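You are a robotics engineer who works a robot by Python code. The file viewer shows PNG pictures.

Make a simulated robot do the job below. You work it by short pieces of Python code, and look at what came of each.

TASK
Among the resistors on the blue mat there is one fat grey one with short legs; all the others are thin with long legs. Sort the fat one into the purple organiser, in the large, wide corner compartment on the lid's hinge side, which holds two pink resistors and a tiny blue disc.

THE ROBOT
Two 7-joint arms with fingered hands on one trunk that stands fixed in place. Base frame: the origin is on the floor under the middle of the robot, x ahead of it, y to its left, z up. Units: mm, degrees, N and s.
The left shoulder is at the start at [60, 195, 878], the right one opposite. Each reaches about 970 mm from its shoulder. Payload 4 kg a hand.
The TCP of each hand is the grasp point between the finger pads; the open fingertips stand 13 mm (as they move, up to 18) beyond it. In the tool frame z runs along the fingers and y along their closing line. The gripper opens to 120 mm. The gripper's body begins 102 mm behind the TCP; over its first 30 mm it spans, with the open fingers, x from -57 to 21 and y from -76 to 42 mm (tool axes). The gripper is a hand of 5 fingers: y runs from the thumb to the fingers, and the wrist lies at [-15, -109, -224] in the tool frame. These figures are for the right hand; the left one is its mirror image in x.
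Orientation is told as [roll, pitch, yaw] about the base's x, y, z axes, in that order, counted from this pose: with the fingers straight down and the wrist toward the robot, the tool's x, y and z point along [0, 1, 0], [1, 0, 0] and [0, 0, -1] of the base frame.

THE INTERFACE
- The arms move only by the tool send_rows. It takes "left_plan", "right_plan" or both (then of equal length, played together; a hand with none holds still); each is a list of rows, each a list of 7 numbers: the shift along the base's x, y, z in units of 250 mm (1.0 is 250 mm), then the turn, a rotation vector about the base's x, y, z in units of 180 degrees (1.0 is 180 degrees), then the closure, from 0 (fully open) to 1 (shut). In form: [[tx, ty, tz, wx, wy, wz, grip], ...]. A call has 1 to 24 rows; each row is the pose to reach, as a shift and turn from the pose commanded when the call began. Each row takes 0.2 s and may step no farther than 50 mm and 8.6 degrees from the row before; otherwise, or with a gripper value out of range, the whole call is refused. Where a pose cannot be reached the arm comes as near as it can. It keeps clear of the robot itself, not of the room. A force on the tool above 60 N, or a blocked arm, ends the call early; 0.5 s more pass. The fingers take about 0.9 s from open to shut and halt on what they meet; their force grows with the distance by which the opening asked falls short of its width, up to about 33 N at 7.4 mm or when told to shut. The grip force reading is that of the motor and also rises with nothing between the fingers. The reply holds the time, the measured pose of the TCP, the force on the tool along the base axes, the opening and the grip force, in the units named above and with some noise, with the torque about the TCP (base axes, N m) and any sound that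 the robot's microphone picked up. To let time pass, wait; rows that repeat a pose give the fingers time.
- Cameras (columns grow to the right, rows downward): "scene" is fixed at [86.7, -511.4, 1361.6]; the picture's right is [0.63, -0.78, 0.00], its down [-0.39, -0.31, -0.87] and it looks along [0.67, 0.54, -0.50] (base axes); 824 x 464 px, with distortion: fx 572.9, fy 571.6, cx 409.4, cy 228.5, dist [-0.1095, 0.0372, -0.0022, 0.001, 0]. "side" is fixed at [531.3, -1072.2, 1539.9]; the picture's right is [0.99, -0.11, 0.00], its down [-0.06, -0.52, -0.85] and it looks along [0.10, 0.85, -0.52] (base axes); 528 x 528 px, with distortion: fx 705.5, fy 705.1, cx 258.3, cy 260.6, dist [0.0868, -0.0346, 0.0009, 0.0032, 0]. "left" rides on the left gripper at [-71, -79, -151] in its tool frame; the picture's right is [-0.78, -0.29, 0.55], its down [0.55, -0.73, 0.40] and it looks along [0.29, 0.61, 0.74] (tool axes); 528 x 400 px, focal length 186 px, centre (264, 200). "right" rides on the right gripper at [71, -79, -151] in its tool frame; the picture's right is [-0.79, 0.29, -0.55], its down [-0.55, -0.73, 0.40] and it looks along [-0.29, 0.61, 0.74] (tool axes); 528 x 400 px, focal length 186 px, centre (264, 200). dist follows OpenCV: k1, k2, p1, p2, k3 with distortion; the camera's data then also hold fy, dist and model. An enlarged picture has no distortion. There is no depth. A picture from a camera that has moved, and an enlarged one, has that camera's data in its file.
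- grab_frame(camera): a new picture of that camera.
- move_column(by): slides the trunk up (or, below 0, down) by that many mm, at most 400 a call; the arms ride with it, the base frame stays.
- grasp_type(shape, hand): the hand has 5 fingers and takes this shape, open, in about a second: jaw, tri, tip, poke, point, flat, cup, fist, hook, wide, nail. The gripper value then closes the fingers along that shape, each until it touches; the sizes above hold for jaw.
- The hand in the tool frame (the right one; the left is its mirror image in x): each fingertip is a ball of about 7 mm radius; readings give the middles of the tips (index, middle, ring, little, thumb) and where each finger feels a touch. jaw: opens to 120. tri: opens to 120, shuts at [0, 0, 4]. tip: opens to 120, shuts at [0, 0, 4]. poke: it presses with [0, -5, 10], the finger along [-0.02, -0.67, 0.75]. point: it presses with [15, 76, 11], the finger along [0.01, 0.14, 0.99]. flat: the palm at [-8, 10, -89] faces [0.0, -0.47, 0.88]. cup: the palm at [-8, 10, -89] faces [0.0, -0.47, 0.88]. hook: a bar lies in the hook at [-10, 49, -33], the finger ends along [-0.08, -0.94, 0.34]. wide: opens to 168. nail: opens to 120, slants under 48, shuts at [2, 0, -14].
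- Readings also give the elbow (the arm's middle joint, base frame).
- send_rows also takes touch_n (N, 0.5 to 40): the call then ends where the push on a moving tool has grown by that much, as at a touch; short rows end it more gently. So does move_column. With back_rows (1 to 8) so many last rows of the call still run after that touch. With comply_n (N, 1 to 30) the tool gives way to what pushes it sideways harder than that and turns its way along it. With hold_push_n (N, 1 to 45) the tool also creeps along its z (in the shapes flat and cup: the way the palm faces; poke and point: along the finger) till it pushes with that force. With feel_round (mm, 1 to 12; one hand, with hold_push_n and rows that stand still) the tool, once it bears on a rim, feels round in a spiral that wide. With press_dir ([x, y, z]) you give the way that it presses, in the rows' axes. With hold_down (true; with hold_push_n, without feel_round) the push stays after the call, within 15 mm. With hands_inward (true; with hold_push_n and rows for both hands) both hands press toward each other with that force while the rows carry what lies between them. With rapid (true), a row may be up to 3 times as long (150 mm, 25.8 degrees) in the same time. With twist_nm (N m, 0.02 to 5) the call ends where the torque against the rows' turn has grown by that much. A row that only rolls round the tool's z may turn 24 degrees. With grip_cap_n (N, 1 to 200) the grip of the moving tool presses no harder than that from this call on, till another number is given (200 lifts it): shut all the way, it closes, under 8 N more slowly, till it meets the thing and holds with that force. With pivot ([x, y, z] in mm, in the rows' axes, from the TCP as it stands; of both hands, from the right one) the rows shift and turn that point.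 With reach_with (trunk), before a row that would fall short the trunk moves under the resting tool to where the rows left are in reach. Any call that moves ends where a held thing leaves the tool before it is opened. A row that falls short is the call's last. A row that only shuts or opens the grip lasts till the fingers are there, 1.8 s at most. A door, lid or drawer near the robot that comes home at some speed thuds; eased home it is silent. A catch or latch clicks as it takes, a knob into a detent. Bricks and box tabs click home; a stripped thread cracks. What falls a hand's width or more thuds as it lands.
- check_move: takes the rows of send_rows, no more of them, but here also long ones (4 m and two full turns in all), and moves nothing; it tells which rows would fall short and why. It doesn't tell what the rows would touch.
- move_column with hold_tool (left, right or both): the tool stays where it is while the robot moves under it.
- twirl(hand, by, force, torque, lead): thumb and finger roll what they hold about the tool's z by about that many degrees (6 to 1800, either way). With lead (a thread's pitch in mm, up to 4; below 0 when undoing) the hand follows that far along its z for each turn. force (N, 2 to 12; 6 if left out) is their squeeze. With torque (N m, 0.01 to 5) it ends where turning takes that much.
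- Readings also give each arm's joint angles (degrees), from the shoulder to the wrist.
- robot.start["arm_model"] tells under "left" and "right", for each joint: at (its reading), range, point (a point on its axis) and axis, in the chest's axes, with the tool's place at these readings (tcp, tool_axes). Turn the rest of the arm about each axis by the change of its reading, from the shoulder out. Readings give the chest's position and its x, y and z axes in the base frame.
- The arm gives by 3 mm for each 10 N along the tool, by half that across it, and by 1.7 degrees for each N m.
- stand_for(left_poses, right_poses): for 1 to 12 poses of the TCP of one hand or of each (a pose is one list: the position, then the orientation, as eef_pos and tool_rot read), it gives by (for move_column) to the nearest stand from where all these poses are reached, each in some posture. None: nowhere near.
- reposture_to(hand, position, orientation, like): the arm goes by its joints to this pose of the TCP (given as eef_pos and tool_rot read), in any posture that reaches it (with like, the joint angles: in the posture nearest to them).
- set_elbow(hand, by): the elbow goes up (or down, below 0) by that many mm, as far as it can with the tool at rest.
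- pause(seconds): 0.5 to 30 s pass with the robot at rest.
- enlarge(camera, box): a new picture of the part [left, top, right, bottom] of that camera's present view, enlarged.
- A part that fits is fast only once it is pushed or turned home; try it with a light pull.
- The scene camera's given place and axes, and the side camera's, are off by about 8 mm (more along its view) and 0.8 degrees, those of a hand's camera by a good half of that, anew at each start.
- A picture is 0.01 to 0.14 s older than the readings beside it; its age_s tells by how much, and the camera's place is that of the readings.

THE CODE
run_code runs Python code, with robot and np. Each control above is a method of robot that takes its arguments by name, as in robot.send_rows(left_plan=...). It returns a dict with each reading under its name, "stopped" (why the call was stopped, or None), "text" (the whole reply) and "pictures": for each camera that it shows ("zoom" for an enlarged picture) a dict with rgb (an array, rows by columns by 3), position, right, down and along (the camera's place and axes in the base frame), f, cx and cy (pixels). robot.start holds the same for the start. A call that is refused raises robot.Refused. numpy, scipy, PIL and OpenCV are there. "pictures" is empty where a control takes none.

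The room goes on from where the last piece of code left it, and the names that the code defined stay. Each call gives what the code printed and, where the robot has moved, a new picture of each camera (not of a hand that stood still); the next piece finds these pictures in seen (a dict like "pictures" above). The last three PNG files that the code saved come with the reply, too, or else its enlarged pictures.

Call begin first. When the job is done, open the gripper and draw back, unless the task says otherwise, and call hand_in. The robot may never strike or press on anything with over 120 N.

Request:
begin()

```text
The code runs in /workdir/runs/start0.
clock: 0.0
left_eef_pos: [674.5, 157.0, 1037.2]
left_tool_rot: [0.0, 0.0, 0.1]
left_force: [-0.4, 0.8, 0.0]
left_torque: [-0.02, 0.03, 0.0]
left_opening: 119.6
left_grip_force: 0.0
left_shape: jaw
left_fingertips: [[-5.8, 66.7, 5.4], [10.8, 67.5, 5.1], [28.1, 68.4, 0.0], [42.9, 68.7, -18.1], [-0.3, -67.5, 2.7]]
left_joint angles: [-24.2, 21.7, -2.2, 73.8, -33.5, 58.3, 26.8]
left_elbow: [212.4, 241.7, 1195.9]
right_eef_pos: [449.0, -289.5, 1077.7]
right_tool_rot: [0.0, 0.1, 0.0]
right_force: [0.3, 0.5, -0.5]
right_torque: [0.0, 0.01, 0.0]
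right_opening: 119.7
right_grip_force: 0.1
right_shape: jaw
right_fingertips: [[6.1, 66.9, 5.2], [-11.3, 66.7, 4.9], [-27.9, 67.2, -0.1], [-43.3, 69.3, -18.3], [-0.1, -66.4, 1.8]]
right_joint angles: [9.2, -18.2, 21.3, 103.1, -19.9, 61.1, 10.8]
right_elbow: [-13.2, -288.3, 1212.1]
trunk travel left (down, up): [-300.0, 290.0]
chest position: [1.8, -0.8, 878.2]
chest axes: [[1.0, -0.0002, -0.0013], [0.0002, 1.0, 0.0003], [0.0013, -0.0003, 1.0]]
at 0 s; pictures: scene, right, left, side
```

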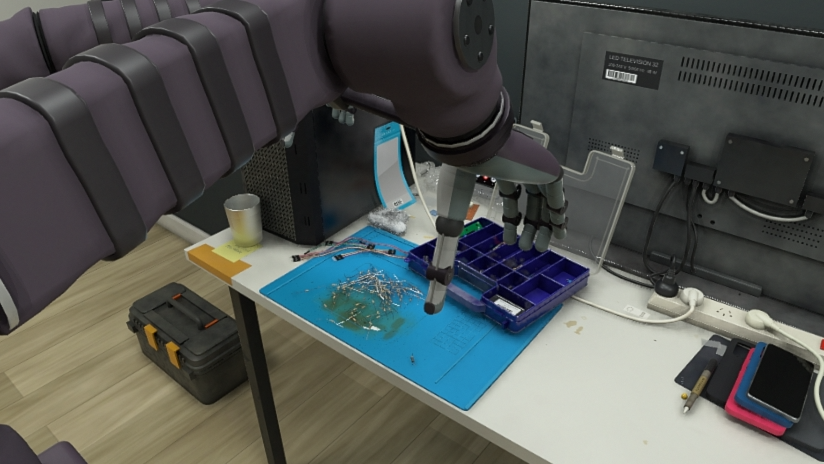

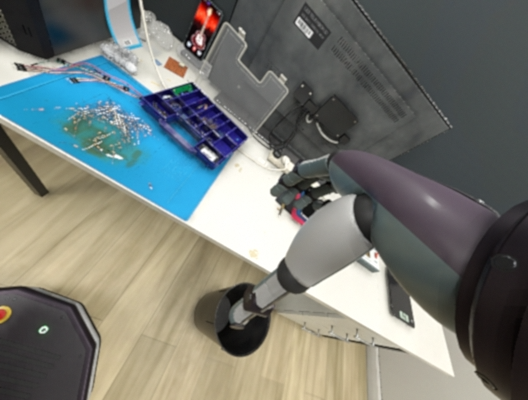

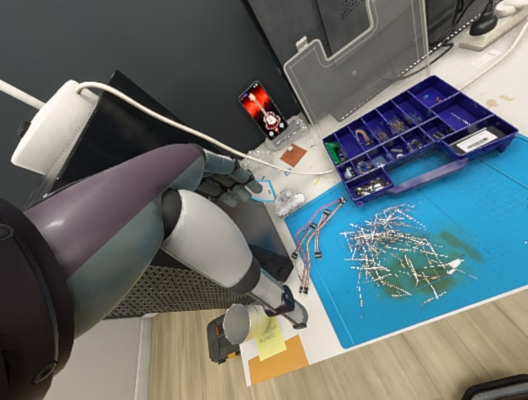

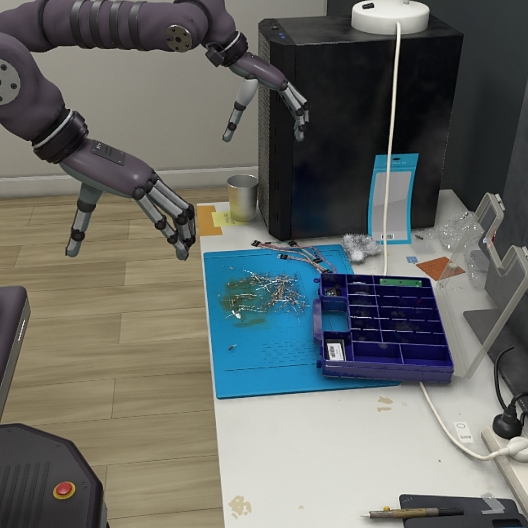

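```python
from PIL import Image
print(robot.start.keys())
for k,v in robot.start['pictures'].items():
    print(k,{a:b for a,b in v.items() if a!='rgb'})
def save(p,name):
    Image.fromarray(p['rgb']).save(name)
r=robot.enlarge(camera='side',box=[200,240,340,400]); z1=r['pictures']['zoom']; print(z1['rgb'].shape)
r=robot.enlarge(camera='side',box=[310,255,470,400]); z2=r['pictures']['zoom']
r=robot.enlarge(camera='scene',box=[300,250,460,380]); z3=r['pictures']['zoom']
```

```text
dict_keys(['stopped', 'text', 'clock', 'left_eef_pos', 'left_tool_rot', 'left_force', 'left_torque', 'left_opening', 'left_grip_force', 'left_shape', 'left_fingertips', 'left_joint angles', 'left_elbow', 'right_eef_pos', 'right_tool_rot', 'right_force', 'right_torque', 'right_opening', 'right_grip_force', 'right_shape', 'right_fingertips', 'right_joint angles', 'right_elbow', 'trunk travel left (down, up)', 'chest position', 'chest axes', 'pictures', 'arm_model'])
scene {'position': array([  86.7, -511.4, 1361.6]), 'right': array([ 0.6288, -0.7776,  0.    ]), 'down': array([-0.388 , -0.3137, -0.8666]), 'along': array([ 0.6739,  0.5449, -0.4989]), 'f': 572.9, 'cx': 409.4, 'cy': 228.5, 'fy': 571.6, 'dist': array([-0.1095,  0.0372, -0.0022,  0.001 ,  0.    ]), 'model': 'radial', 'age_s': 0.049}
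right {'position': array([ 369.7, -219.3, 1228.7]), 'right': array([ 0.2911, -0.7839,  0.5483]), 'down': array([-0.7362, -0.5497, -0.3948]), 'along': array([ 0.6109, -0.2888, -0.7372]), 'f': 185.8, 'cx': 264.0, 'cy': 200.0, 'age_s': 0.03}
left {'position': array([ 596.5,   87.4, 1188.2]), 'right': array([-0.2932, -0.7829, -0.5486]), 'down': array([-0.7351,  0.5516, -0.3943]), 'along': array([ 0.6113,  0.2877, -0.7373]), 'f': 185.8, 'cx': 264.0, 'cy': 200.0, 'age_s': 0.03}
side {'position': array([  531.3, -1072.2,  1539.9]), 'right': array([ 0.9936, -0.113 ,  0.    ]), 'down': array([-0.0588, -0.5173, -0.8538]), 'along': array([ 0.0965,  0.8483, -0.5206]), 'f': 705.5, 'cx': 258.3, 'cy': 260.6, 'fy': 705.1, 'dist': array([ 0.0868, -0.0346,  0.0009,  0.0032,  0.    ]), 'model': 'radial', 'age_s': 0.024}
(528, 528, 3)
at 0 s; pictures: 002_zoom.png, 003_zoom.png, 004_zoom.png
```

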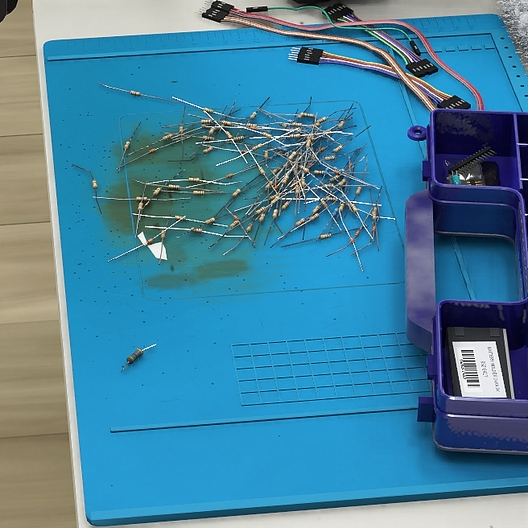

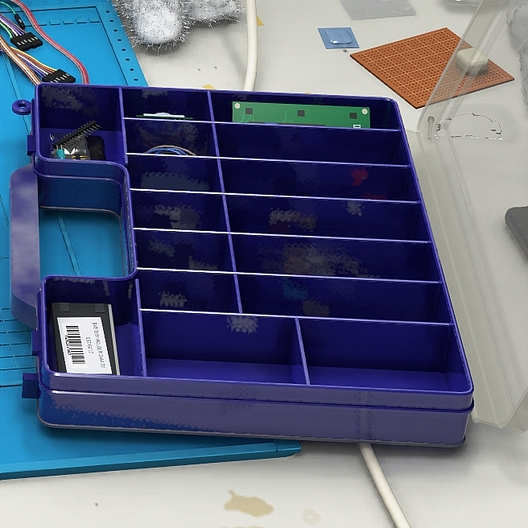

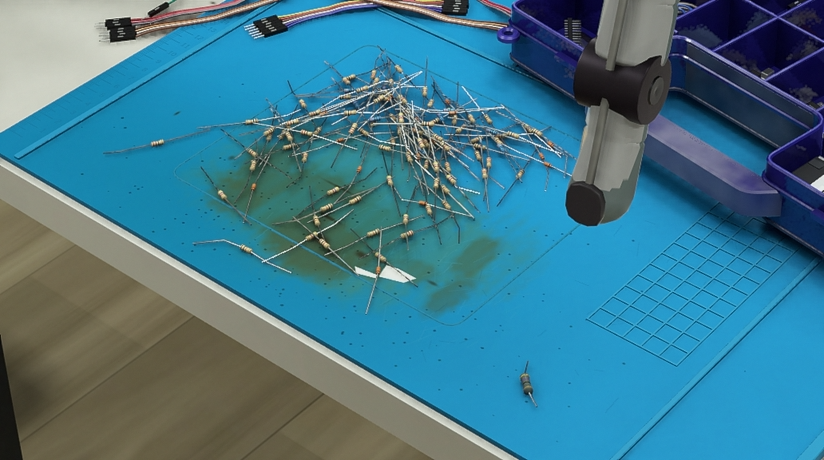

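```python
r=robot.enlarge(camera='side',box=[212,328,252,368]); zs=r['pictures']['zoom']; print({a:b for a,b in zs.items() if a!='rgb'})
r=robot.enlarge(camera='scene',box=[383,340,443,380]); zc=r['pictures']['zoom']; print({a:b for a,b in zc.items() if a!='rgb'})
r=robot.enlarge(camera='left',box=[400,60,528,170]); zl=r['pictures']['zoom']; print({a:b for a,b in zl.items() if a!='rgb'})
```

```text
{'position': array([  531.3, -1072.2,  1539.9]), 'right': array([ 0.9936, -0.113 ,  0.    ]), 'down': array([-0.0588, -0.5173, -0.8538]), 'along': array([ 0.0965,  0.8483, -0.5206]), 'f': 9318.1, 'cx': 611.8, 'cy': -888.8, 'age_s': 0.024}
{'position': array([  86.7, -511.4, 1361.6]), 'right': array([ 0.6288, -0.7776,  0.    ]), 'down': array([-0.388 , -0.3137, -0.8666]), 'along': array([ 0.6739,  0.5449, -0.4989]), 'f': 6428.6, 'cx': 371.7, 'cy': -1260.9, 'age_s': 0.049}
{'position': array([ 596.5,   87.4, 1188.2]), 'right': array([-0.2932, -0.7829, -0.5486]), 'down': array([-0.7351,  0.5516, -0.3943]), 'along': array([ 0.6113,  0.2877, -0.7373]), 'f': 675.6, 'cx': -432.0, 'cy': 509.1, 'age_s': 0.03}
at 0 s; pictures: 005_zoom.png, 006_zoom.png, 007_zoom.png
```

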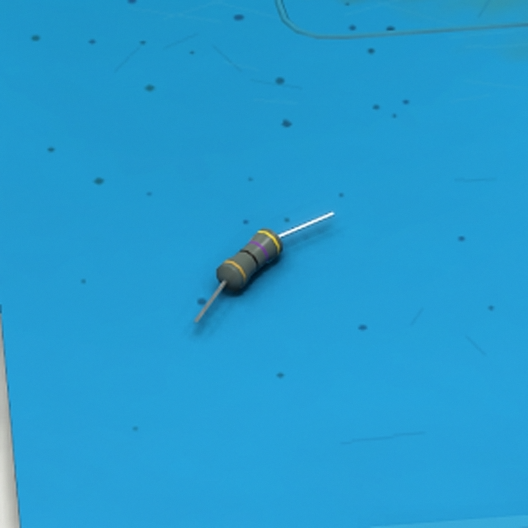

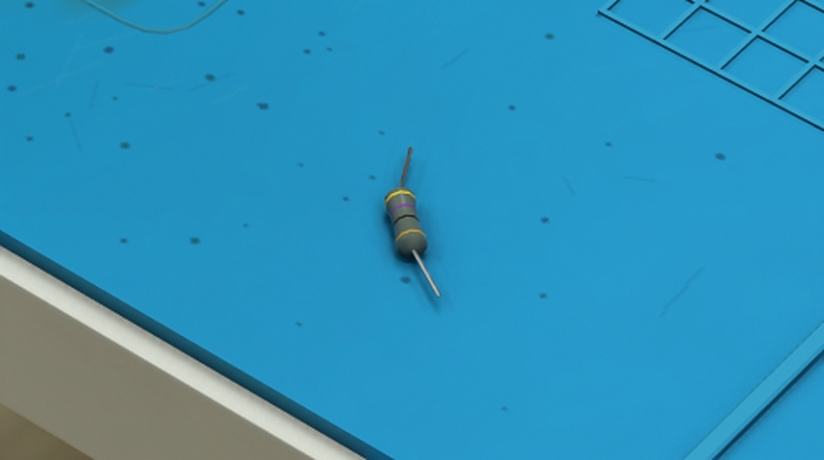

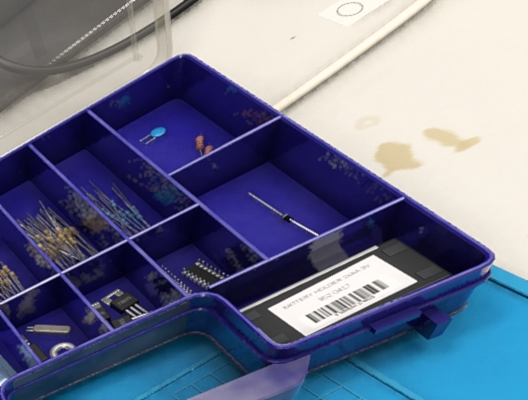

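```python
import cv2
def ray(p,u,v):
    if 'dist' in p and p.get('dist') is not None:
        K=np.array([[p['f'],0,p['cx']],[0,p.get('fy',p['f']),p['cy']],[0,0,1]])
        x,y=cv2.undistortPoints(np.array([[[u,v]]],float),K,np.array(p['dist'],float))[0,0]
    else:
        x=(u-p['cx'])/p['f']; y=(v-p['cy'])/p['f']
    d=np.array(p['along'])+x*np.array(p['right'])+y*np.array(p['down'])
    return np.array(p['position'],float),d/np.linalg.norm(d)
def tri(*obs):
    A=np.zeros((3,3));b=np.zeros(3);R=[]
    for p,u,v in obs:
        o,d=ray(p,u,v);M=np.eye(3)-np.outer(d,d);A+=M;b+=M@o;R.append((o,M))
    X=np.linalg.solve(A,b)
    return X.round(1),[round(float(np.linalg.norm(M@(X-o))),1) for o,M in R]
def onz(p,u,v,z):
    o,d=ray(p,u,v);return (o+d*(z-o[2])/d[2]).round(1)
def proj(p,X):
    v=np.array(X,float)-p['position'];x=v@p['right']/(v@p['along']);y=v@p['down']/(v@p['along'])
    if p.get('dist') is not None:
        k1,k2,p1,p2,k3=p['dist'];r2=x*x+y*y;s=1+k1*r2+k2*r2*r2+k3*r2**3
        x,y=x*s+2*p1*x*y+p2*(r2+2*x*x),y*s+p1*(r2+2*y*y)+2*p2*x*y
    return np.array([p['cx']+p['f']*x,p['cy']+p.get('fy',p['f'])*y])
S0=robot.start['pictures']
print('body',tri((zs,249,260),(zc,405,222)))
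print('leg far',tri((zs,333,214),(zc,410,148)))
print('leg near',tri((zs,197,322),(zc,438,296)))
print('body +right cam',tri((zs,249,260),(zc,405,222),(S0['right'],151,186.5)))
for n,a,b in [('hinge corner',(z2,470,391),(zl,186,56)),('div/outer',(z2,307,384),(zl,281,115)),('div/inner',(z2,298,317),(zl,171,175)),('hinge inner',(z2,453,324),(zl,88,111))]:
    print(n,tri(a,b))
r=robot.enlarge(camera='right',box=[131,171,171,201]); zr=r['pictures']['zoom']
r=robot.enlarge(camera='scene',box=[500,230,620,340]); zc2=r['pictures']['zoom']
print(robot.start['arm_model'])
```

```text
body (array([ 590.9, -108.2,  768.8]), [5.5, 5.5])
leg far (array([602.8, -99.6, 768.5]), [5.6, 5.6])
leg near (array([ 583.1, -120.1,  768.5]), [5.6, 5.6])
body +right cam (array([ 586.6, -115.7,  773.6]), [8.6, 4.2, 5.2])
hinge corner (array([ 934.7, -231.1,  801.5]), [4.9, 4.9])
div/outer (array([ 858.8, -218. ,  803.8]), [3.1, 3.1])
div/inner (array([ 867.5, -168.2,  804.2]), [4.6, 4.6])
hinge inner (array([ 943.9, -180.5,  802. ]), [4.8, 4.8])
{'left': {'at': [-24.19, 21.73, -2.18, 73.82, -33.52, 58.32, 26.85], 'range': [[-129.0, 129.0], [-84.0, 118.0], [-147.0, 147.0], [2.0, 147.0], [-164.0, 164.0], [-115.0, 115.0], [-172.0, 172.0]], 'point': [[59.0, 137.9, -155.8], [58.8, 194.9, 0.3], [94.4, 213.5, 98.1], [209.9, 240.0, 317.6], [317.4, 207.6, 357.9], [562.6, 173.0, 385.0], [604.8, 172.9, 329.1]], 'axis': [[-0.0012, 0.3432, 0.9393], [0.4102, 0.8568, -0.3125], [-0.3365, -0.1763, -0.9251], [0.3776, 0.8746, -0.3041], [-0.9223, 0.3846, -0.0391], [0.3605, 0.8922, 0.2722], [-0.6031, 0.0004, 0.7977]], 'slides': [False, False, False, False, False, False, False], 'tcp': [671.6, 157.9, 161.5], 'tool_axes': [[0.0003, 1.0, -0.0002], [1.0, -0.0003, 0.0016], [0.0016, -0.0003, -1.0]]}, 'right': {'at': [9.17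, -18.16, 21.26, 103.07, -19.87, 61.14, 10.84], 'range': [[-129.0, 129.0], [-84.0, 118.0], [-147.0, 147.0], [2.0, 147.0], [-164.0, 164.0], [-115.0, 115.0], [-172.0, 172.0]], 'point': [[59.0, -137.4, -155.7], [58.8, -194.4, 0.4], [26.2, -223.8, 96.5], [-14.9, -288.7, 333.9], [92.3, -279.4, 385.4], [337.1, -303.5, 424.9], [379.3, -303.5, 369.1]], 'axis': [[0.0012, 0.3426, -0.9395], [0.1589, 0.9275, 0.3384], [-0.309, -0.2789, 0.9093], [-0.192, 0.9547, 0.2276], [0.9773, 0.1646, 0.1338], [-0.1499, 0.9821, -0.1138], [0.6032, -0.0003, -0.7976]], 'slides': [False, False, False, False, False, False, False], 'tcp': [446.1, -288.6, 201.4], 'tool_axes': [[0.0002, 1.0, -0.0003], [1.0, -0.0002, 0.0017], [0.0017, -0.0003, -1.0]]}}
at 0 s; pictures: 008_zoom.png, 009_zoom.png
```

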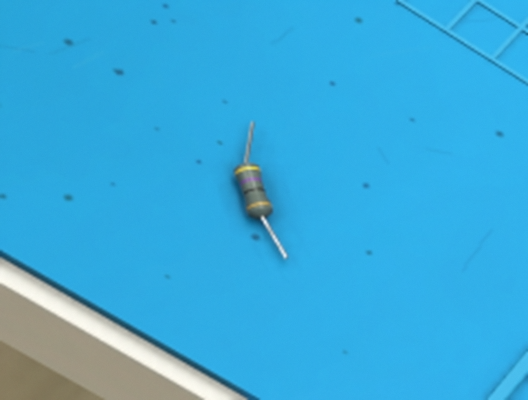

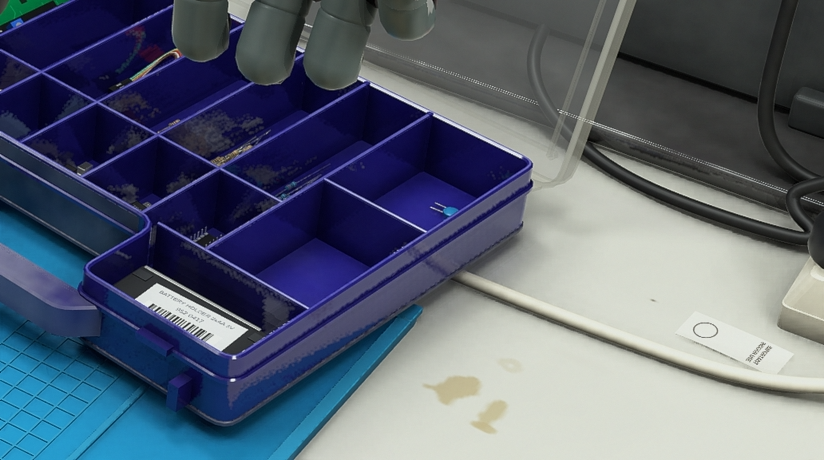

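```python
from scipy.spatial.transform import Rotation as Rot
print('ends',tri((zs,271,238),(zc,400,196),(zr,246,168)),tri((zs,226,279),(zc,412,246),(zr,260,211)))
for p,a,b in [(zs,(277,237),(224,282)),(zc,(402,188),(414,251)),(zr,(247,163),(262,217))]:
    A=onz(p,*a,772);B=onz(p,*b,772);print(A,B,np.linalg.norm(A-B),np.degrees(np.arctan2(*(A-B)[[1,0]])))
print(robot.stand_for(right_poses=[[588,-113,772,0,0,-40],[900,-200,790,0,0,0]]))
for yaw in (-40,-20,0,20,40):
    print(yaw,robot.stand_for(right_poses=[[900,-200,790,0,0,yaw]])['text'])
r=robot.grasp_type(shape='nail',hand='right');print(r['text'])
```

```text
ends (array([ 590.9, -110. ,  772.6]), [7.9, 4.2, 3.9]) (array([ 584.8, -116.8,  772.1]), [7.3, 4.2, 3.4])
[597.4 -99.8 772. ] [ 589.7 -108.5  772. ] 11.618089343777616 48.48932490579666
[ 587.3 -111.8  772. ] [ 579.  -120.4  772. ] 11.951987282456395 46.01697803071936
[ 588.8 -112.4  772. ] [ 581.4 -120.4  772. ] 10.897706180660206 47.23117460803134
{'stopped': None, 'text': 'by: None', 'by': None, 'pictures': {}}
-40 by: None
-20 by: None
0 by: None
20 by: None
40 by: None
clock: 0.9
left_eef_pos: [674.5, 157.3, 1037.3]
left_tool_rot: [0.0, 0.0, 0.1]
left_force: [-0.4, 0.2, -0.2]
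left_torque: [0.02, -0.03, 0.03]
left_opening: 119.6
left_grip_force: 0.1
left_shape: jaw
left_fingertips: [[-5.8, 66.7, 5.4], [10.8, 67.5, 5.1], [28.1, 68.4, 0.0], [42.9, 68.7, -18.1], [-0.3, -67.5, 2.7]]
left_joint angles: [-24.2, 21.8, -2.2, 73.7, -33.5, 58.4, 26.8]
left_elbow: [212.4, 241.7, 1195.9]
right_eef_pos: [448.6, -289.6, 1078.0]
right_tool_rot: [0.0, 0.1, -0.1]
right_force: [0.0, 0.1, 0.5]
right_torque: [0.04, -0.02, -0.02]
right_opening: 119.8
right_grip_force: 0.1
right_shape: nail
right_fingertips: [[0.2, 66.9, 5.8], [-7.8, -7.1, -53.2], [-24.5, -11.4, -58.5], [-38.8, -12.0, -68.5], [-0.3, -66.5, 1.3]]
right_joint angles: [9.2, -18.2, 21.2, 103.0, -19.8, 61.2, 10.8]
right_elbow: [-13.2, -288.3, 1212.1]
trunk travel left (down, up): [-300.0, 290.0]
chest position: [1.7, -0.8, 878.2]
chest axes: [[1.0, 0.0, -0.0013], [0.0, 1.0, 0.0003], [0.0013, -0.0003, 1.0]]
at 1 s; pictures: scene, side
```

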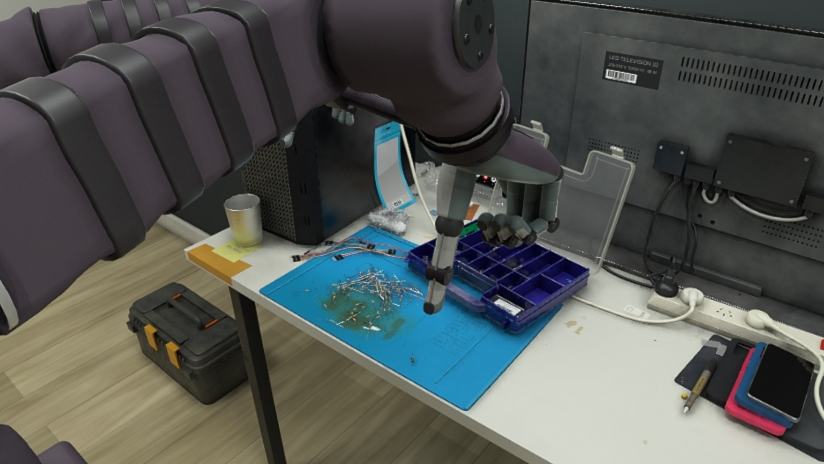

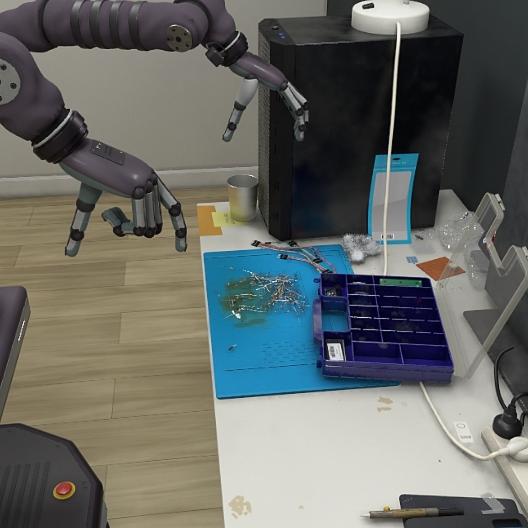

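```python
print('pick',robot.stand_for(right_poses=[[588,-113,772,0,0,-43]])['text'])
for x in (880,900):
  for pitch in (-5,-10,-15,-20,-25,-30,-40):
    print(x,pitch,robot.stand_for(right_poses=[[x,-200,790,0,pitch,0]])['text'],robot.stand_for(right_poses=[[x,-200,830,0,pitch,0]])['text'])
```

```text
pick by: 0.0
880 -5 by: None by: None
880 -10 by: 100.0 by: 100.0
880 -15 by: 100.0 by: 100.0
880 -20 by: 0.0 by: 100.0
880 -25 by: 0.0 by: 100.0
880 -30 by: 0.0 by: 100.0
880 -40 by: 0.0 by: 0.0
900 -5 by: None by: None
900 -10 by: None by: None
900 -15 by: 100.0 by: 100.0
900 -20 by: 0.0 by: 100.0
900 -25 by: 0.0 by: 100.0
900 -30 by: 0.0 by: 100.0
900 -40 by: 0.0 by: 0.0
at 1 s; pictures: scene, side
```

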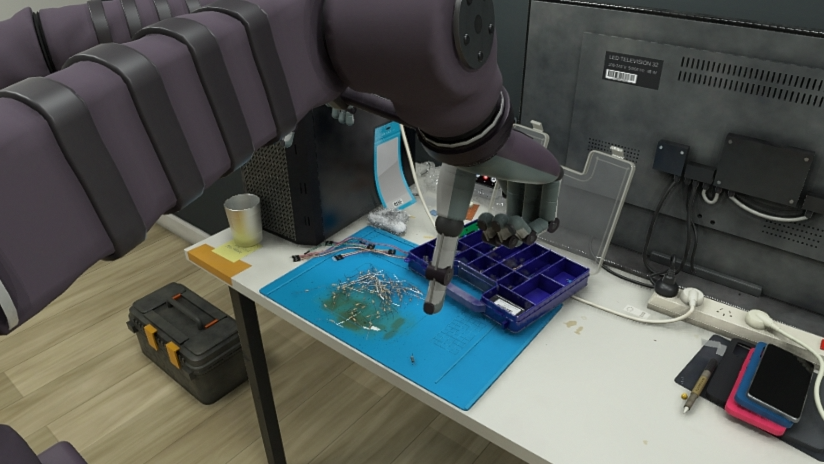

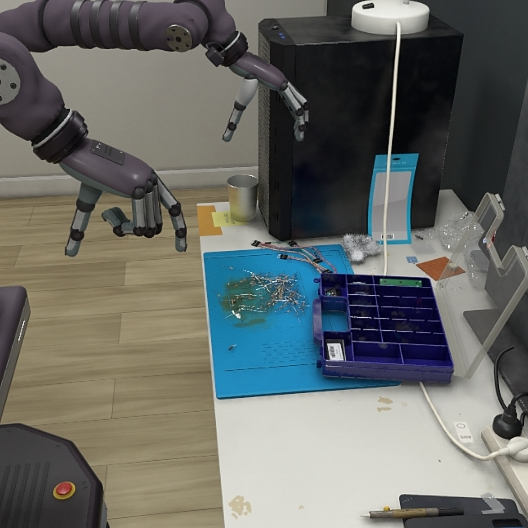

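```python
R0=np.array([[0,1,0],[1,0,0],[0,0,-1]],float).T
def Rm(rpy): return Rot.from_euler('xyz',rpy,degrees=True)
st={'last':r}
cmd={'right':[np.array([449.,-289.5,1077.7]),Rm([0,0,0]),0.0],'left':[np.array([674.5,157.,1037.2]),Rm([0,0,0]),0.0]}
def show(r,h='right'):
    print('stopped:',r['stopped'],'| pos',r[h+'_eef_pos'],'rot',r[h+'_tool_rot'],'F',r[h+'_force'],'open',r[h+'_opening'],'gf',r[h+'_grip_force'])
    print('  tips',r[h+'_fingertips'],'joints',r[h+'_joint angles'],'elbow',r[h+'_elbow'])
    for l in r['text'].split('\n'):
        if not any(l.startswith(s) for s in('left_','right_','clock','chest','trunk')) or 'touch' in l: print('  >',l)
def plan(h,pos=None,rpy=None,grip=None,step=30,astep=6,hold=0):
    p0,q0,g0=cmd[h]
    p1=p0 if pos is None else np.array(pos,float);q1=q0 if rpy is None else Rm(rpy);g1=g0 if grip is None else grip
    d=p1-p0;w=(q1*q0.inv()).as_rotvec(degrees=True)
    n=max(1,int(np.ceil(np.linalg.norm(d)/step)),int(np.ceil(np.linalg.norm(w)/astep)))
    rows=[list(map(float,list(d*i/n/250)+list(w*i/n/180)+[g1])) for i in range(1,n+1)]
    rows+= [rows[-1]]*hold
    return rows,[p1,q1,g1]
def sync(r,h='right'):
    cmd[h][0]=np.array(r[h+'_eef_pos'],float);cmd[h][1]=Rm(r[h+'_tool_rot'])
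def go(pos=None,rpy=None,grip=None,h='right',step=30,astep=6,hold=0,**kw):
    rows,new=plan(h,pos,rpy,grip,step,astep,hold)
    r=robot.send_rows(**{h+'_plan':rows},**kw)
    cmd[h]=new
    if r['stopped'] or 'hold_push_n' in kw or np.linalg.norm(np.array(r[h+'_eef_pos'])-new[0])>5: sync(r,h)
    st['last']=r;show(r,h);return r
r=go(grip=1-16/120,hold=4)
rows,_=plan('right',[585,-115,880],[0,0,-43]);print(robot.check_move(right_plan=rows)['text'])
```

```text
stopped: None | pos [447.5, -288.9, 1077.1] rot [0.0, 0.1, 0.0] F [0.2, 0.2, 0.2] open 15.4 gf 0.0
  tips [[0.7, 15.6, -13.4], [-7.6, -7.5, -56.2], [-24.0, -9.6, -65.3], [-36.6, -11.1, -73.3], [1.3, -16.1, -14.2]] joints [9.1, -18.3, 21.3, 103.1, -19.8, 61.3, 10.9] elbow [-13.3, -289.7, 1211.9]
  > right joints allow a turn about the tool's z of: [90.0, -100.0]
every row is in reach
right fingertips at the last pose, as now bent (base frame): [[596.0, -125.0, 894.0], [573.0, -115.0, 937.0], [560.0, -125.0, 947.0], [551.0, -134.0, 954.0], [573.0, -103.0, 895.0]]
at 5 s; pictures: scene, right, side
```

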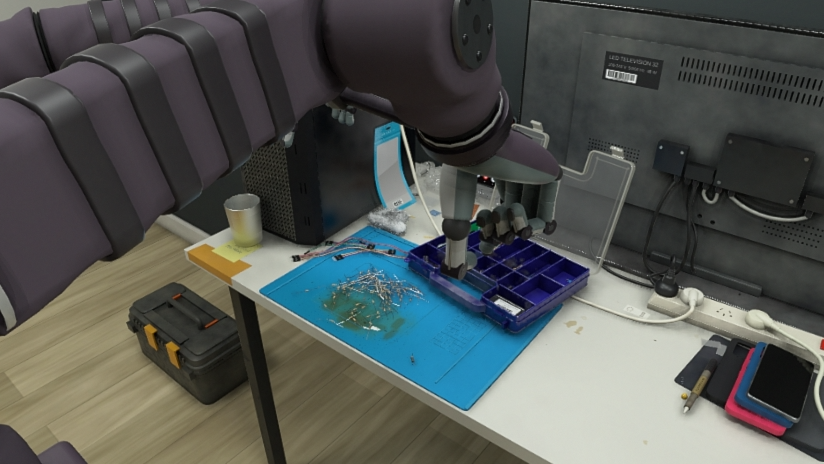

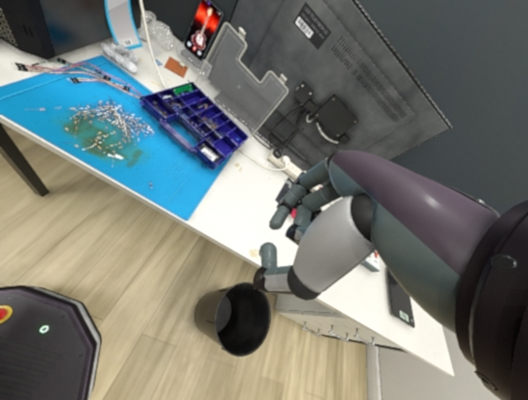

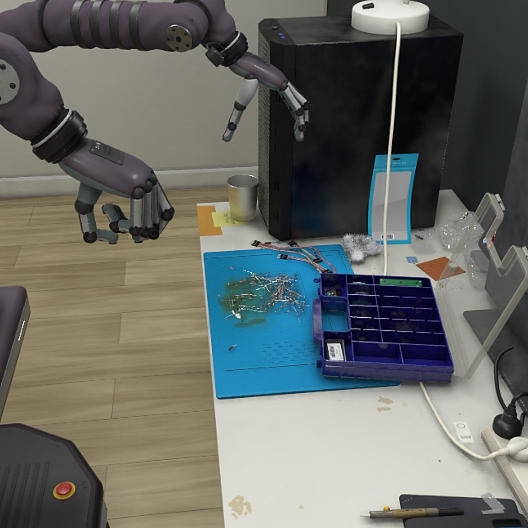

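```python
r=go([585,-115,880],[0,0,-43],hold=2)
def zoomat(cam,X,half,p=None):
    p=p or robot.grab_frame(camera=cam)['pictures'][cam]
    u,v=proj(p,X);H,W=p['rgb'].shape[:2];hw=half*W/H
    u=np.clip(u,hw,W-hw);v=np.clip(v,half,H-half)
    return robot.enlarge(camera=cam,box=[int(u-hw),int(v-half),int(u+hw),int(v+half)])['pictures']['zoom']
a1=zoomat('right',[586,-116,772],33)
b1=zoomat('side',[585,-115,900],60)
c1=zoomat('left',[586,-116,772],25)
```

```text
stopped: None | pos [583.1, -117.6, 879.6] rot [-0.1, 0.0, -43.1] F [-0.5, 0.1, 0.4] open 15.4 gf 0.1
  tips [[0.7, 15.6, -13.4], [-7.6, -7.5, -56.2], [-24.0, -9.6, -65.3], [-36.6, -11.1, -73.3], [1.3, -16.1, -14.2]] joints [5.8, 22.5, 41.6, 112.7, -72.1, 75.5, 109.1] elbow [222.5, -292.7, 1174.2]
  > right joints allow a turn about the tool's z of: [90.0, -190.0]
at 7 s; pictures: scene, right, side, 053_zoom.png, 055_zoom.png, 057_zoom.png
```

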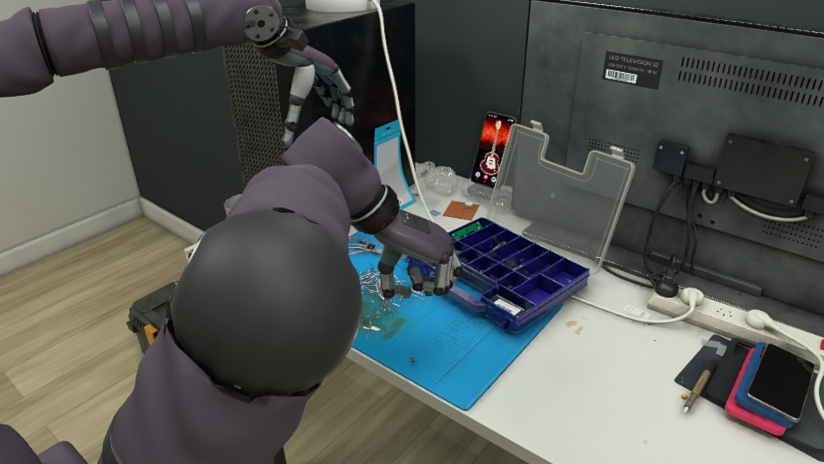

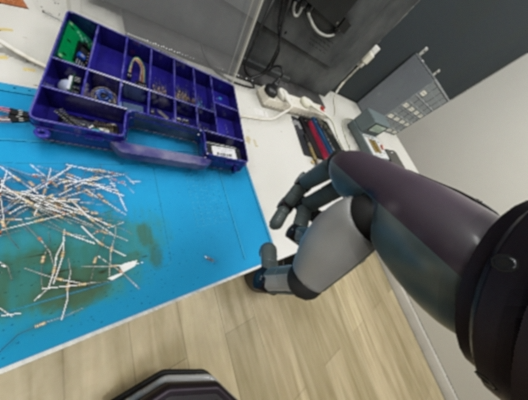

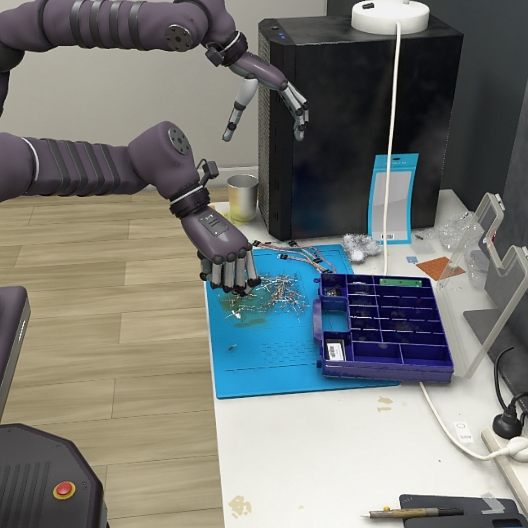

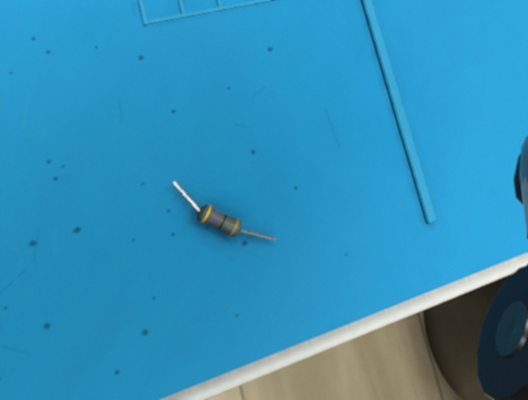

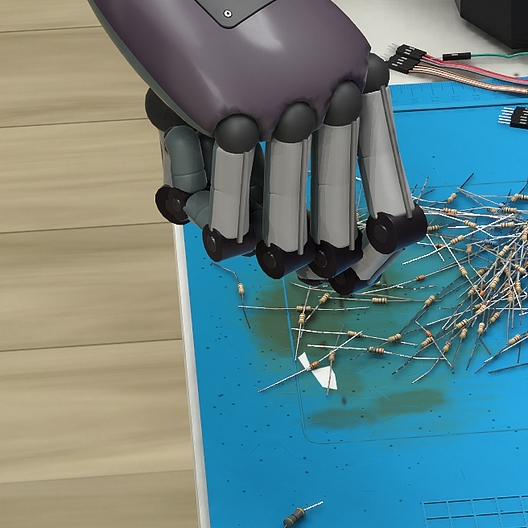

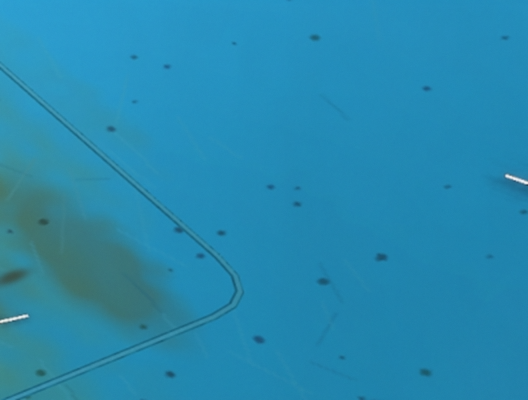

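```python
print(tri((zr,253,190),(a1,220,220)))
print(tri((zr,252,122),(a1,174,182)),tri((zr,286,258),(a1,275,239)))
views=[(robot.start,zr),(st['last'],a1)]
r=go([600,-150,840],[0,0,-10],hold=2); a2=zoomat('right',[586,-112,772],40); views.append((r,a2))
r=go([560,-100,830],[0,0,-55],hold=2); a3=zoomat('right',[586,-112,772],40); views.append((r,a3))
r=go([586,-112,810],[0,0,-43],hold=2); a4=zoomat('right',[586,-112,772],45); views.append((r,a4))
```

```text
(array([ 589.1, -111.5,  757.6]), [2.9, 2.9])
(array([ 600.7, -103.3,  757.4]), [3.0, 3.0]) (array([ 581. , -123.4,  757.5]), [2.9, 2.9])
stopped: None | pos [598.8, -149.9, 840.2] rot [0.2, 0.1, -9.8] F [0.4, 0.1, -0.1] open 15.4 gf 0.0
  tips [[0.7, 15.6, -13.4], [-7.6, -7.5, -56.2], [-24.0, -9.6, -65.3], [-36.6, -11.1, -73.3], [1.3, -16.1, -14.2]] joints [21.4, 16.7, 42.9, 121.2, -79.0, 43.9, 80.9] elbow [187.5, -329.3, 1181.2]
  > right joints allow a turn about the tool's z of: [140.0, -160.0]
stopped: None | pos [560.2, -99.9, 830.6] rot [0.1, 0.2, -54.9] F [0.3, 0.5, -0.1] open 15.4 gf 0.1
  tips [[0.7, 15.6, -13.4], [-7.6, -7.5, -56.2], [-24.0, -9.6, -65.3], [-36.6, -11.1, -73.3], [1.3, -16.1, -14.2]] joints [2.7, 27.6, 40.6, 116.2, -72.0, 81.7, 127.0] elbow [251.6, -282.4, 1165.7]
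  > right joints allow a turn about the tool's z of: [110.0, -270.0]
stopped: None | pos [585.3, -110.5, 810.9] rot [-0.2, 0.3, -42.8] F [-0.1, 0.4, -1.2] open 15.4 gf 0.0
  tips [[0.7, 15.6, -13.4], [-7.6, -7.5, -56.2], [-24.0, -9.6, -65.3], [-36.6, -11.1, -73.3], [1.3, -16.1, -14.2]] joints [6.9, 27.8, 39.3, 117.9, -79.4, 71.9, 117.5] elbow [252.2, -295.0, 1157.1]
  > right joints allow a turn about the tool's z of: [120.0, -260.0]
at 12 s; pictures: scene, right, side, 061_zoom.png, 064_zoom.png, 067_zoom.png
```

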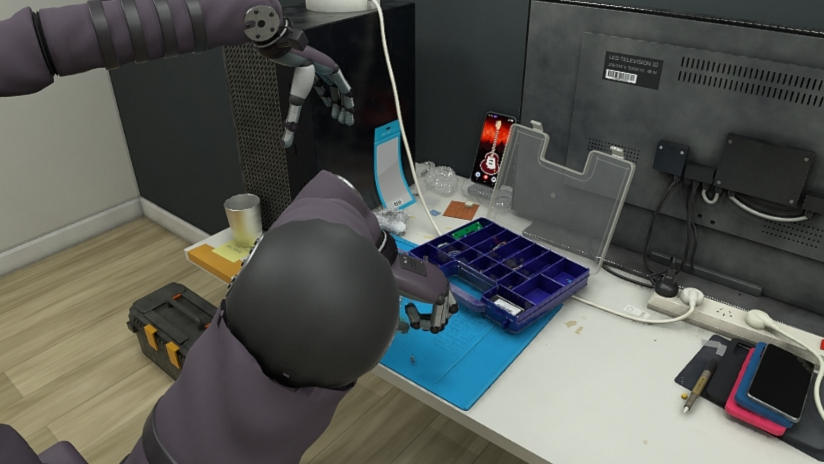

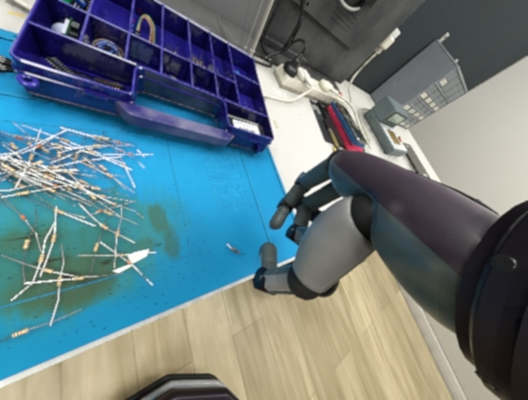

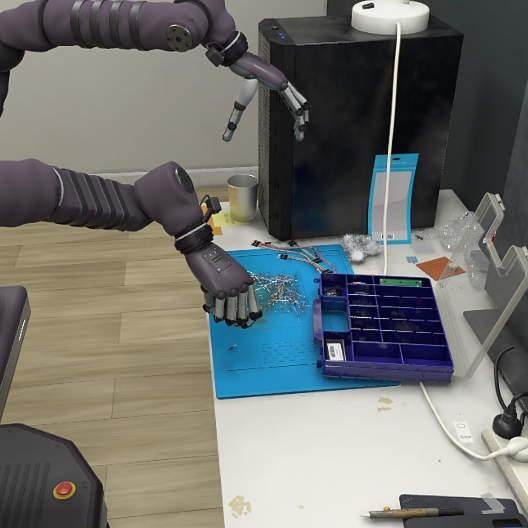

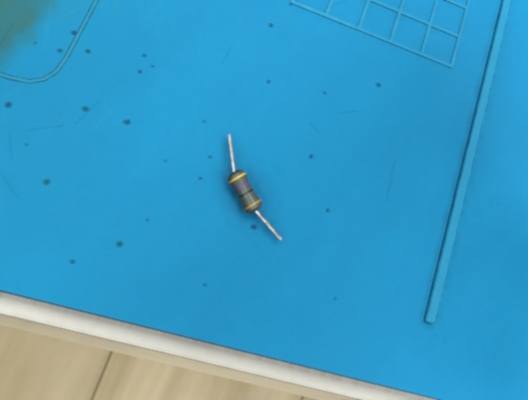

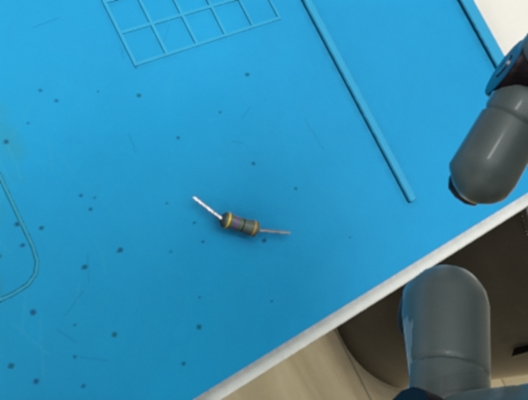

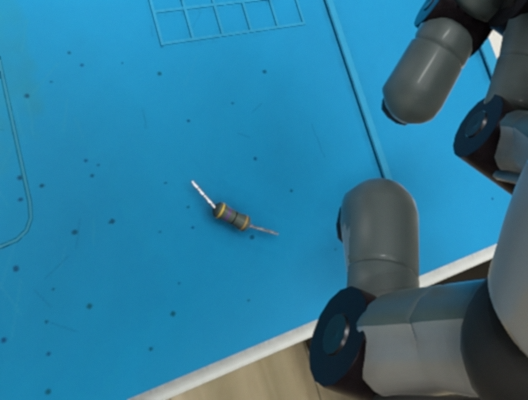

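```python
from scipy.optimize import least_squares
obs=[(zr,dict(body=(253,190),far=(252,122),near=(286,258),grid=(397,3),A=(255,237),B=(366,185),C=(118,72),D=(68,198))),
(a1,dict(body=(220,220),far=(174,182),near=(275,239),grid=(145,24),A=(245,243),B=(253,152),C=(77,230),D=(145,332),ridge=(431,222))),
(a2,dict(body=(245,191),far=(229,134),near=(282,239),grid=(291,4),A=(254,227),B=(311,156),C=(126,122),D=(119,244),ridge=(430,322))),
(a3,dict(body=(240,224),far=(194,198),near=(290,232),grid=(136,66),A=(265,241),B=(254,163),C=(120,250),D=(199,327),ridge=(412,201))),
(a4,dict(body=(232,216),far=(192,181),near=(278,234),grid=(162,45),A=(252,237),B=(255,159),C=(112,220),D=(173,313)))]
names=list(obs[1][1])
def corr(p,c):
    M=np.array([p['right'],p['down'],p['along']]).T
    M2=M@Rot.from_rotvec(c[3:6],degrees=True).as_matrix()
    q=dict(p);q['position']=p['position']+M@c[:3];q['right'],q['down'],q['along']=M2.T
    return q
for n in names: print(n,tri(*[(p,*o[n]) for p,o in obs if n in o]))
def res(x):
    c=x[:6];P=x[6:6+3*len(names)].reshape(-1,3);E=x[6+3*len(names):].reshape(-1,6);out=list(c[:3]/3)+list(c[3:]/0.4)
    for (p,o),e in zip(obs,E):
        q=corr(p,c+e);out+=list(e[:3]/0.5)+list(e[3:]/0.1)
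        for n,uv in o.items(): out+=list((proj(q,P[names.index(n)])-uv)/1.0)
    return np.array(out)
x0=np.r_[np.zeros(6),np.concatenate([tri(*[(p,*o[n]) for p,o in obs if n in o])[0] for n in names]),np.zeros(6*len(obs))]
s=least_squares(res,x0);cal=s.x[:6];print(cal.round(2),s.cost)
cov=np.linalg.inv(s.jac.T@s.jac);sd=np.sqrt(np.diag(cov));print(sd[:9].round(2))
for i,n in enumerate(names):print(n,s.x[6+3*i:9+3*i].round(1))
print(s.x[6+3*len(names):].reshape(-1,6).round(2))
def tipsw(r,h='right'):
    M=Rm(r[h+'_tool_rot']).as_matrix()@R0
    return np.array(r[h+'_eef_pos'])+np.array(r[h+'_fingertips'])@M.T
T=tipsw(views[-1][0]);print(T)
for q in (a4,corr(a4,cal)): print(proj(q,T[0]),proj(q,T[4]))
```

```text
body (array([ 588. , -110.2,  758.6]), [4.4, 1.5, 3.0, 2.5, 2.1])
far (array([ 599.4, -102. ,  758.6]), [4.5, 1.5, 3.1, 2.7, 2.0])
near (array([ 579.9, -122.2,  758.4]), [4.3, 1.7, 3.0, 2.3, 2.2])
grid (array([ 638.4, -105.2,  755.8]), [4.3, 1.5, 3.0, 2.7, 2.0])
A (array([ 581.2, -115.5,  756.5]), [4.4, 1.5, 3.0, 2.6, 2.1])
B (array([ 601.5, -123.3,  756.1]), [4.5, 1.6, 3.1, 2.6, 2.3])
C (array([595.3, -79.6, 757. ]), [4.4, 1.6, 2.9, 2.5, 1.8])
D (array([569.8, -88.8, 757. ]), [4.4, 1.5, 2.8, 2.4, 2.0])
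ridge (array([ 570.5, -158.6,  766.3]), [0.3, 2.2, 1.9])
[-3.34  2.25 -3.8   0.35 -0.46 -0.16] 11.01868567910885
[2.05 1.8  2.46 0.26 0.2  0.31 1.12 1.14 3.38]
body [ 586.7 -104.4  755.6]
far [598.3 -96.  755.6]
near [ 578.7 -116.5  755.4]
grid [637.5 -98.7 753.5]
A [ 579.9 -109.8  753.4]
B [ 600.5 -117.4  753.3]
C [593.9 -73.5 753.6]
D [568.2 -83.  753.3]
ridge [ 570.5 -160.7  752. ]
[[-0.14 -0.07 -0.04  0.02 -0.06  0.02]
 [ 0.34 -0.04  0.14  0.03  0.08 -0.03]
 [-0.03  0.46  0.15 -0.08  0.01  0.02]
 [-0.22  0.14 -0.38 -0.02 -0.05 -0.01]
 [-0.05 -0.42  0.03  0.08 -0.01 -0.01]]
[[ 597.30488587 -120.59887318  824.21561022]
 [ 574.98267694 -111.03666025  867.16468556]
 [ 562.35585819 -121.65221964  876.3327468 ]
 [ 552.74424679 -129.8861386   884.38442395]
 [ 574.45859302  -98.62143344  825.17948007]]
[393.94496244  93.91277681] [350.42647965 223.85107989]
[414.67023272  86.91240799] [373.53385929 212.4647281 ]
at 12 s; pictures: none, as the robot has not moved
```

```python
rr=robot.pause(seconds=0.5);show(rr)
f1=zoomat('right',(T[0]+T[4])/2,34)
T=tipsw(rr)
for q in (f1,corr(f1,cal)): print(proj(q,T[0]),proj(q,T[4]),q['f']*7/np.linalg.norm(T[0]-q['position']))
im=cv2.resize(f1['rgb'],None,fx=2,fy=2,interpolation=cv2.INTER_CUBIC)
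q=corr(f1,cal)
for t in (T[0],T[4]):
    u=proj(q,t)*2;cv2.circle(im,(int(u[0]),int(u[1])),int(2*q['f']*7/((t-q['position'])@q['along'])),(255,255,0),1);cv2.circle(im,(int(u[0]),int(u[1])),2,(255,0,0),-1)
Image.fromarray(im).save('o.png')
```

```text
stopped: None | pos [585.3, -110.7, 811.0] rot [-0.1, 0.2, -42.9] F [-0.4, 0.0, -0.1] open 15.4 gf 0.1
  tips [[0.7, 15.6, -13.4], [-7.6, -7.5, -56.2], [-24.0, -9.6, -65.3], [-36.6, -11.1, -73.3], [1.3, -16.1, -14.2]] joints [7.0, 27.8, 39.3, 117.9, -79.4, 71.9, 117.6] elbow [252.2, -294.5, 1159.6]
[295.4896016  124.08411553] [237.58775714 296.38855861] 42.21600444317252
[322.96049165 114.80019381] [268.21728492 281.29095496] 41.37741264631192
at 13 s; pictures: scene, side, o.png
```

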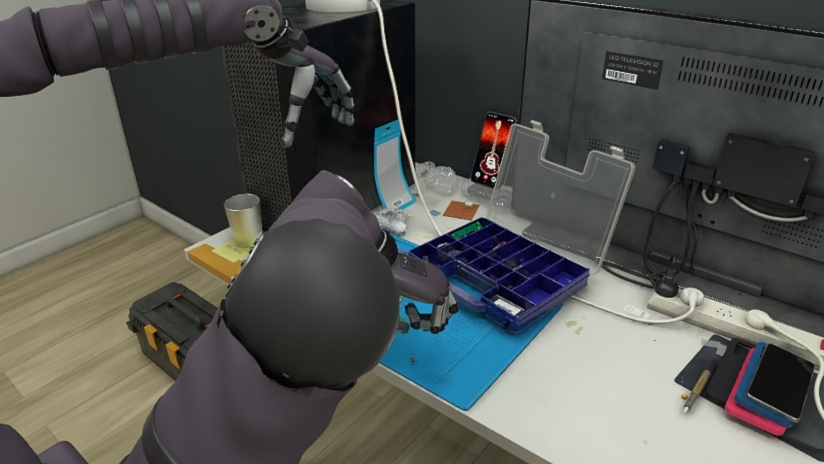

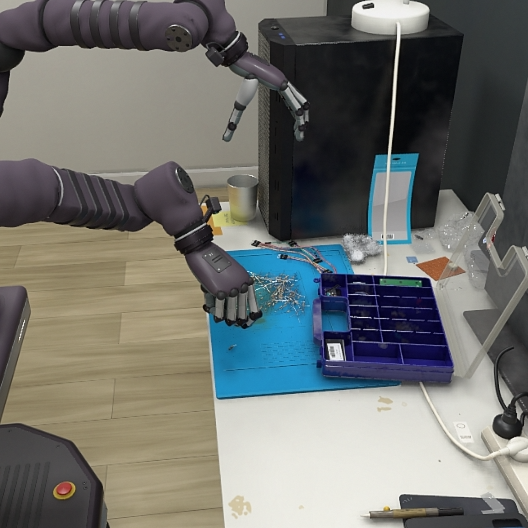

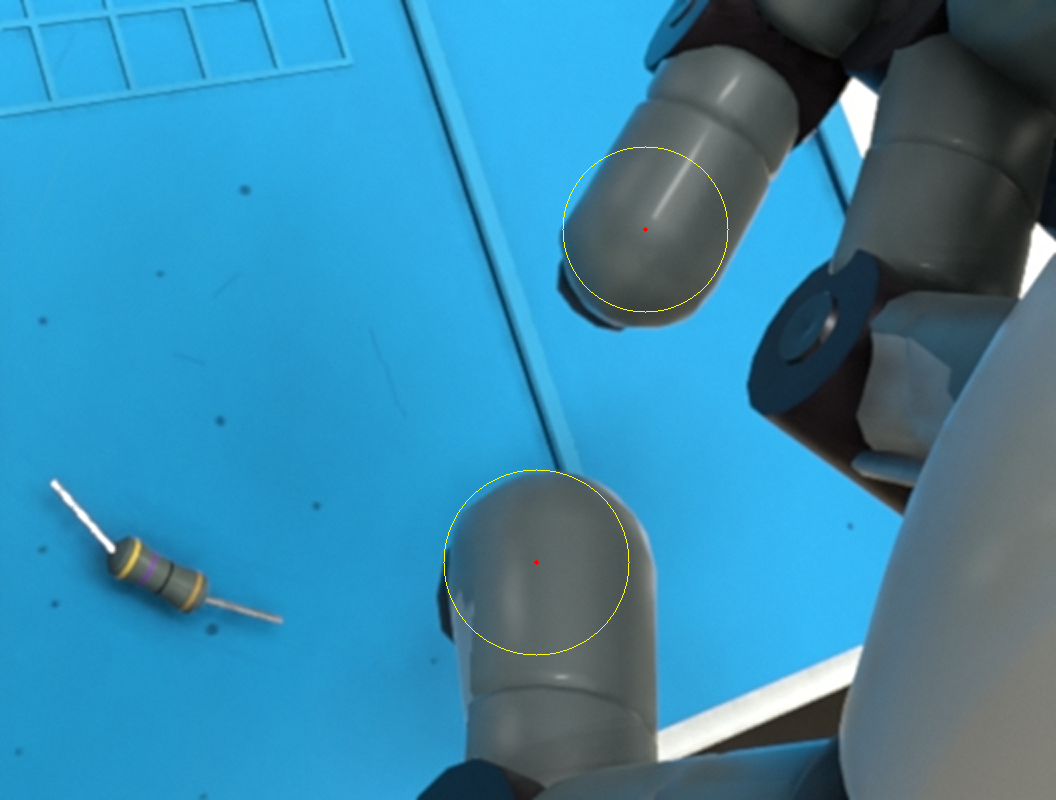

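```python
Tf=T.copy()
def res2(x):
    q=corr(f1,x[:6])
    return np.r_[res(x),(proj(q,Tf[0])-np.array([646,243])/2)/4,(proj(q,Tf[4])-np.array([551,570])/2)/4]
s=least_squares(res2,s.x);cal=s.x[:6];print(cal.round(2),s.cost)
PT={n:s.x[6+3*i:9+3*i] for i,n in enumerate(names)}
for n in names:print(n,PT[n].round(1))
q=corr(f1,cal);A=onz(q,57,276,PT['body'][2]);B=onz(q,103,299.5,PT['body'][2]);print(A,B,np.degrees(np.arctan2(*(A-B)[[1,0]])))
b=PT['body']
tgt=np.array([b[0]-0.7,b[1]-0.7,768])
r=go(tgt,[0,0,-43],step=15,hold=3)
a5=zoomat('right',b,36);T=tipsw(r);print(T[[0,4]],(T[0]+T[4])/2)
b5=zoomat('side',b+[0,0,15],30);c5=zoomat('scene',[586,-112,780],30)
```

```text
[-4.11  1.52 -3.94  0.34 -0.38 -0.14] 12.269737219410313
body [ 587.4 -104.   755.8]
far [599.  -95.6 755.8]
near [ 579.4 -116.1  755.6]
grid [638.2 -98.3 753.8]
A [ 580.7 -109.4  753.6]
B [ 601.2 -117.   753.6]
C [594.7 -73.1 753.8]
D [569.  -82.6 753.5]
ridge [ 571.2 -160.3  752.2]
[589.9 -99.7 755.8] [ 582.9 -108.1  755.8] 50.19442890773478
stopped: None | pos [585.5, -106.3, 768.7] rot [-0.1, 0.2, -42.9] F [-0.6, 0.5, 0.7] open 15.4 gf 0.0
  tips [[0.7, 15.6, -13.4], [-7.6, -7.5, -56.2], [-24.0, -9.6, -65.3], [-36.6, -11.1, -73.3], [1.3, -16.1, -14.2]] joints [6.3, 31.5, 36.5, 120.0, -84.1, 70.1, 123.0] elbow [271.6, -294.1, 1147.8]
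  > right joints allow a turn about the tool's z of: [130.0, -70.0]
[[ 597.45428509 -116.42110692  782.04422207]
 [ 574.644242    -94.40373738  782.95382244]] [ 586.04926355 -105.41242215  782.49902225]
at 14 s; pictures: scene, right, side, 075_zoom.png, 077_zoom.png, 079_zoom.png
```

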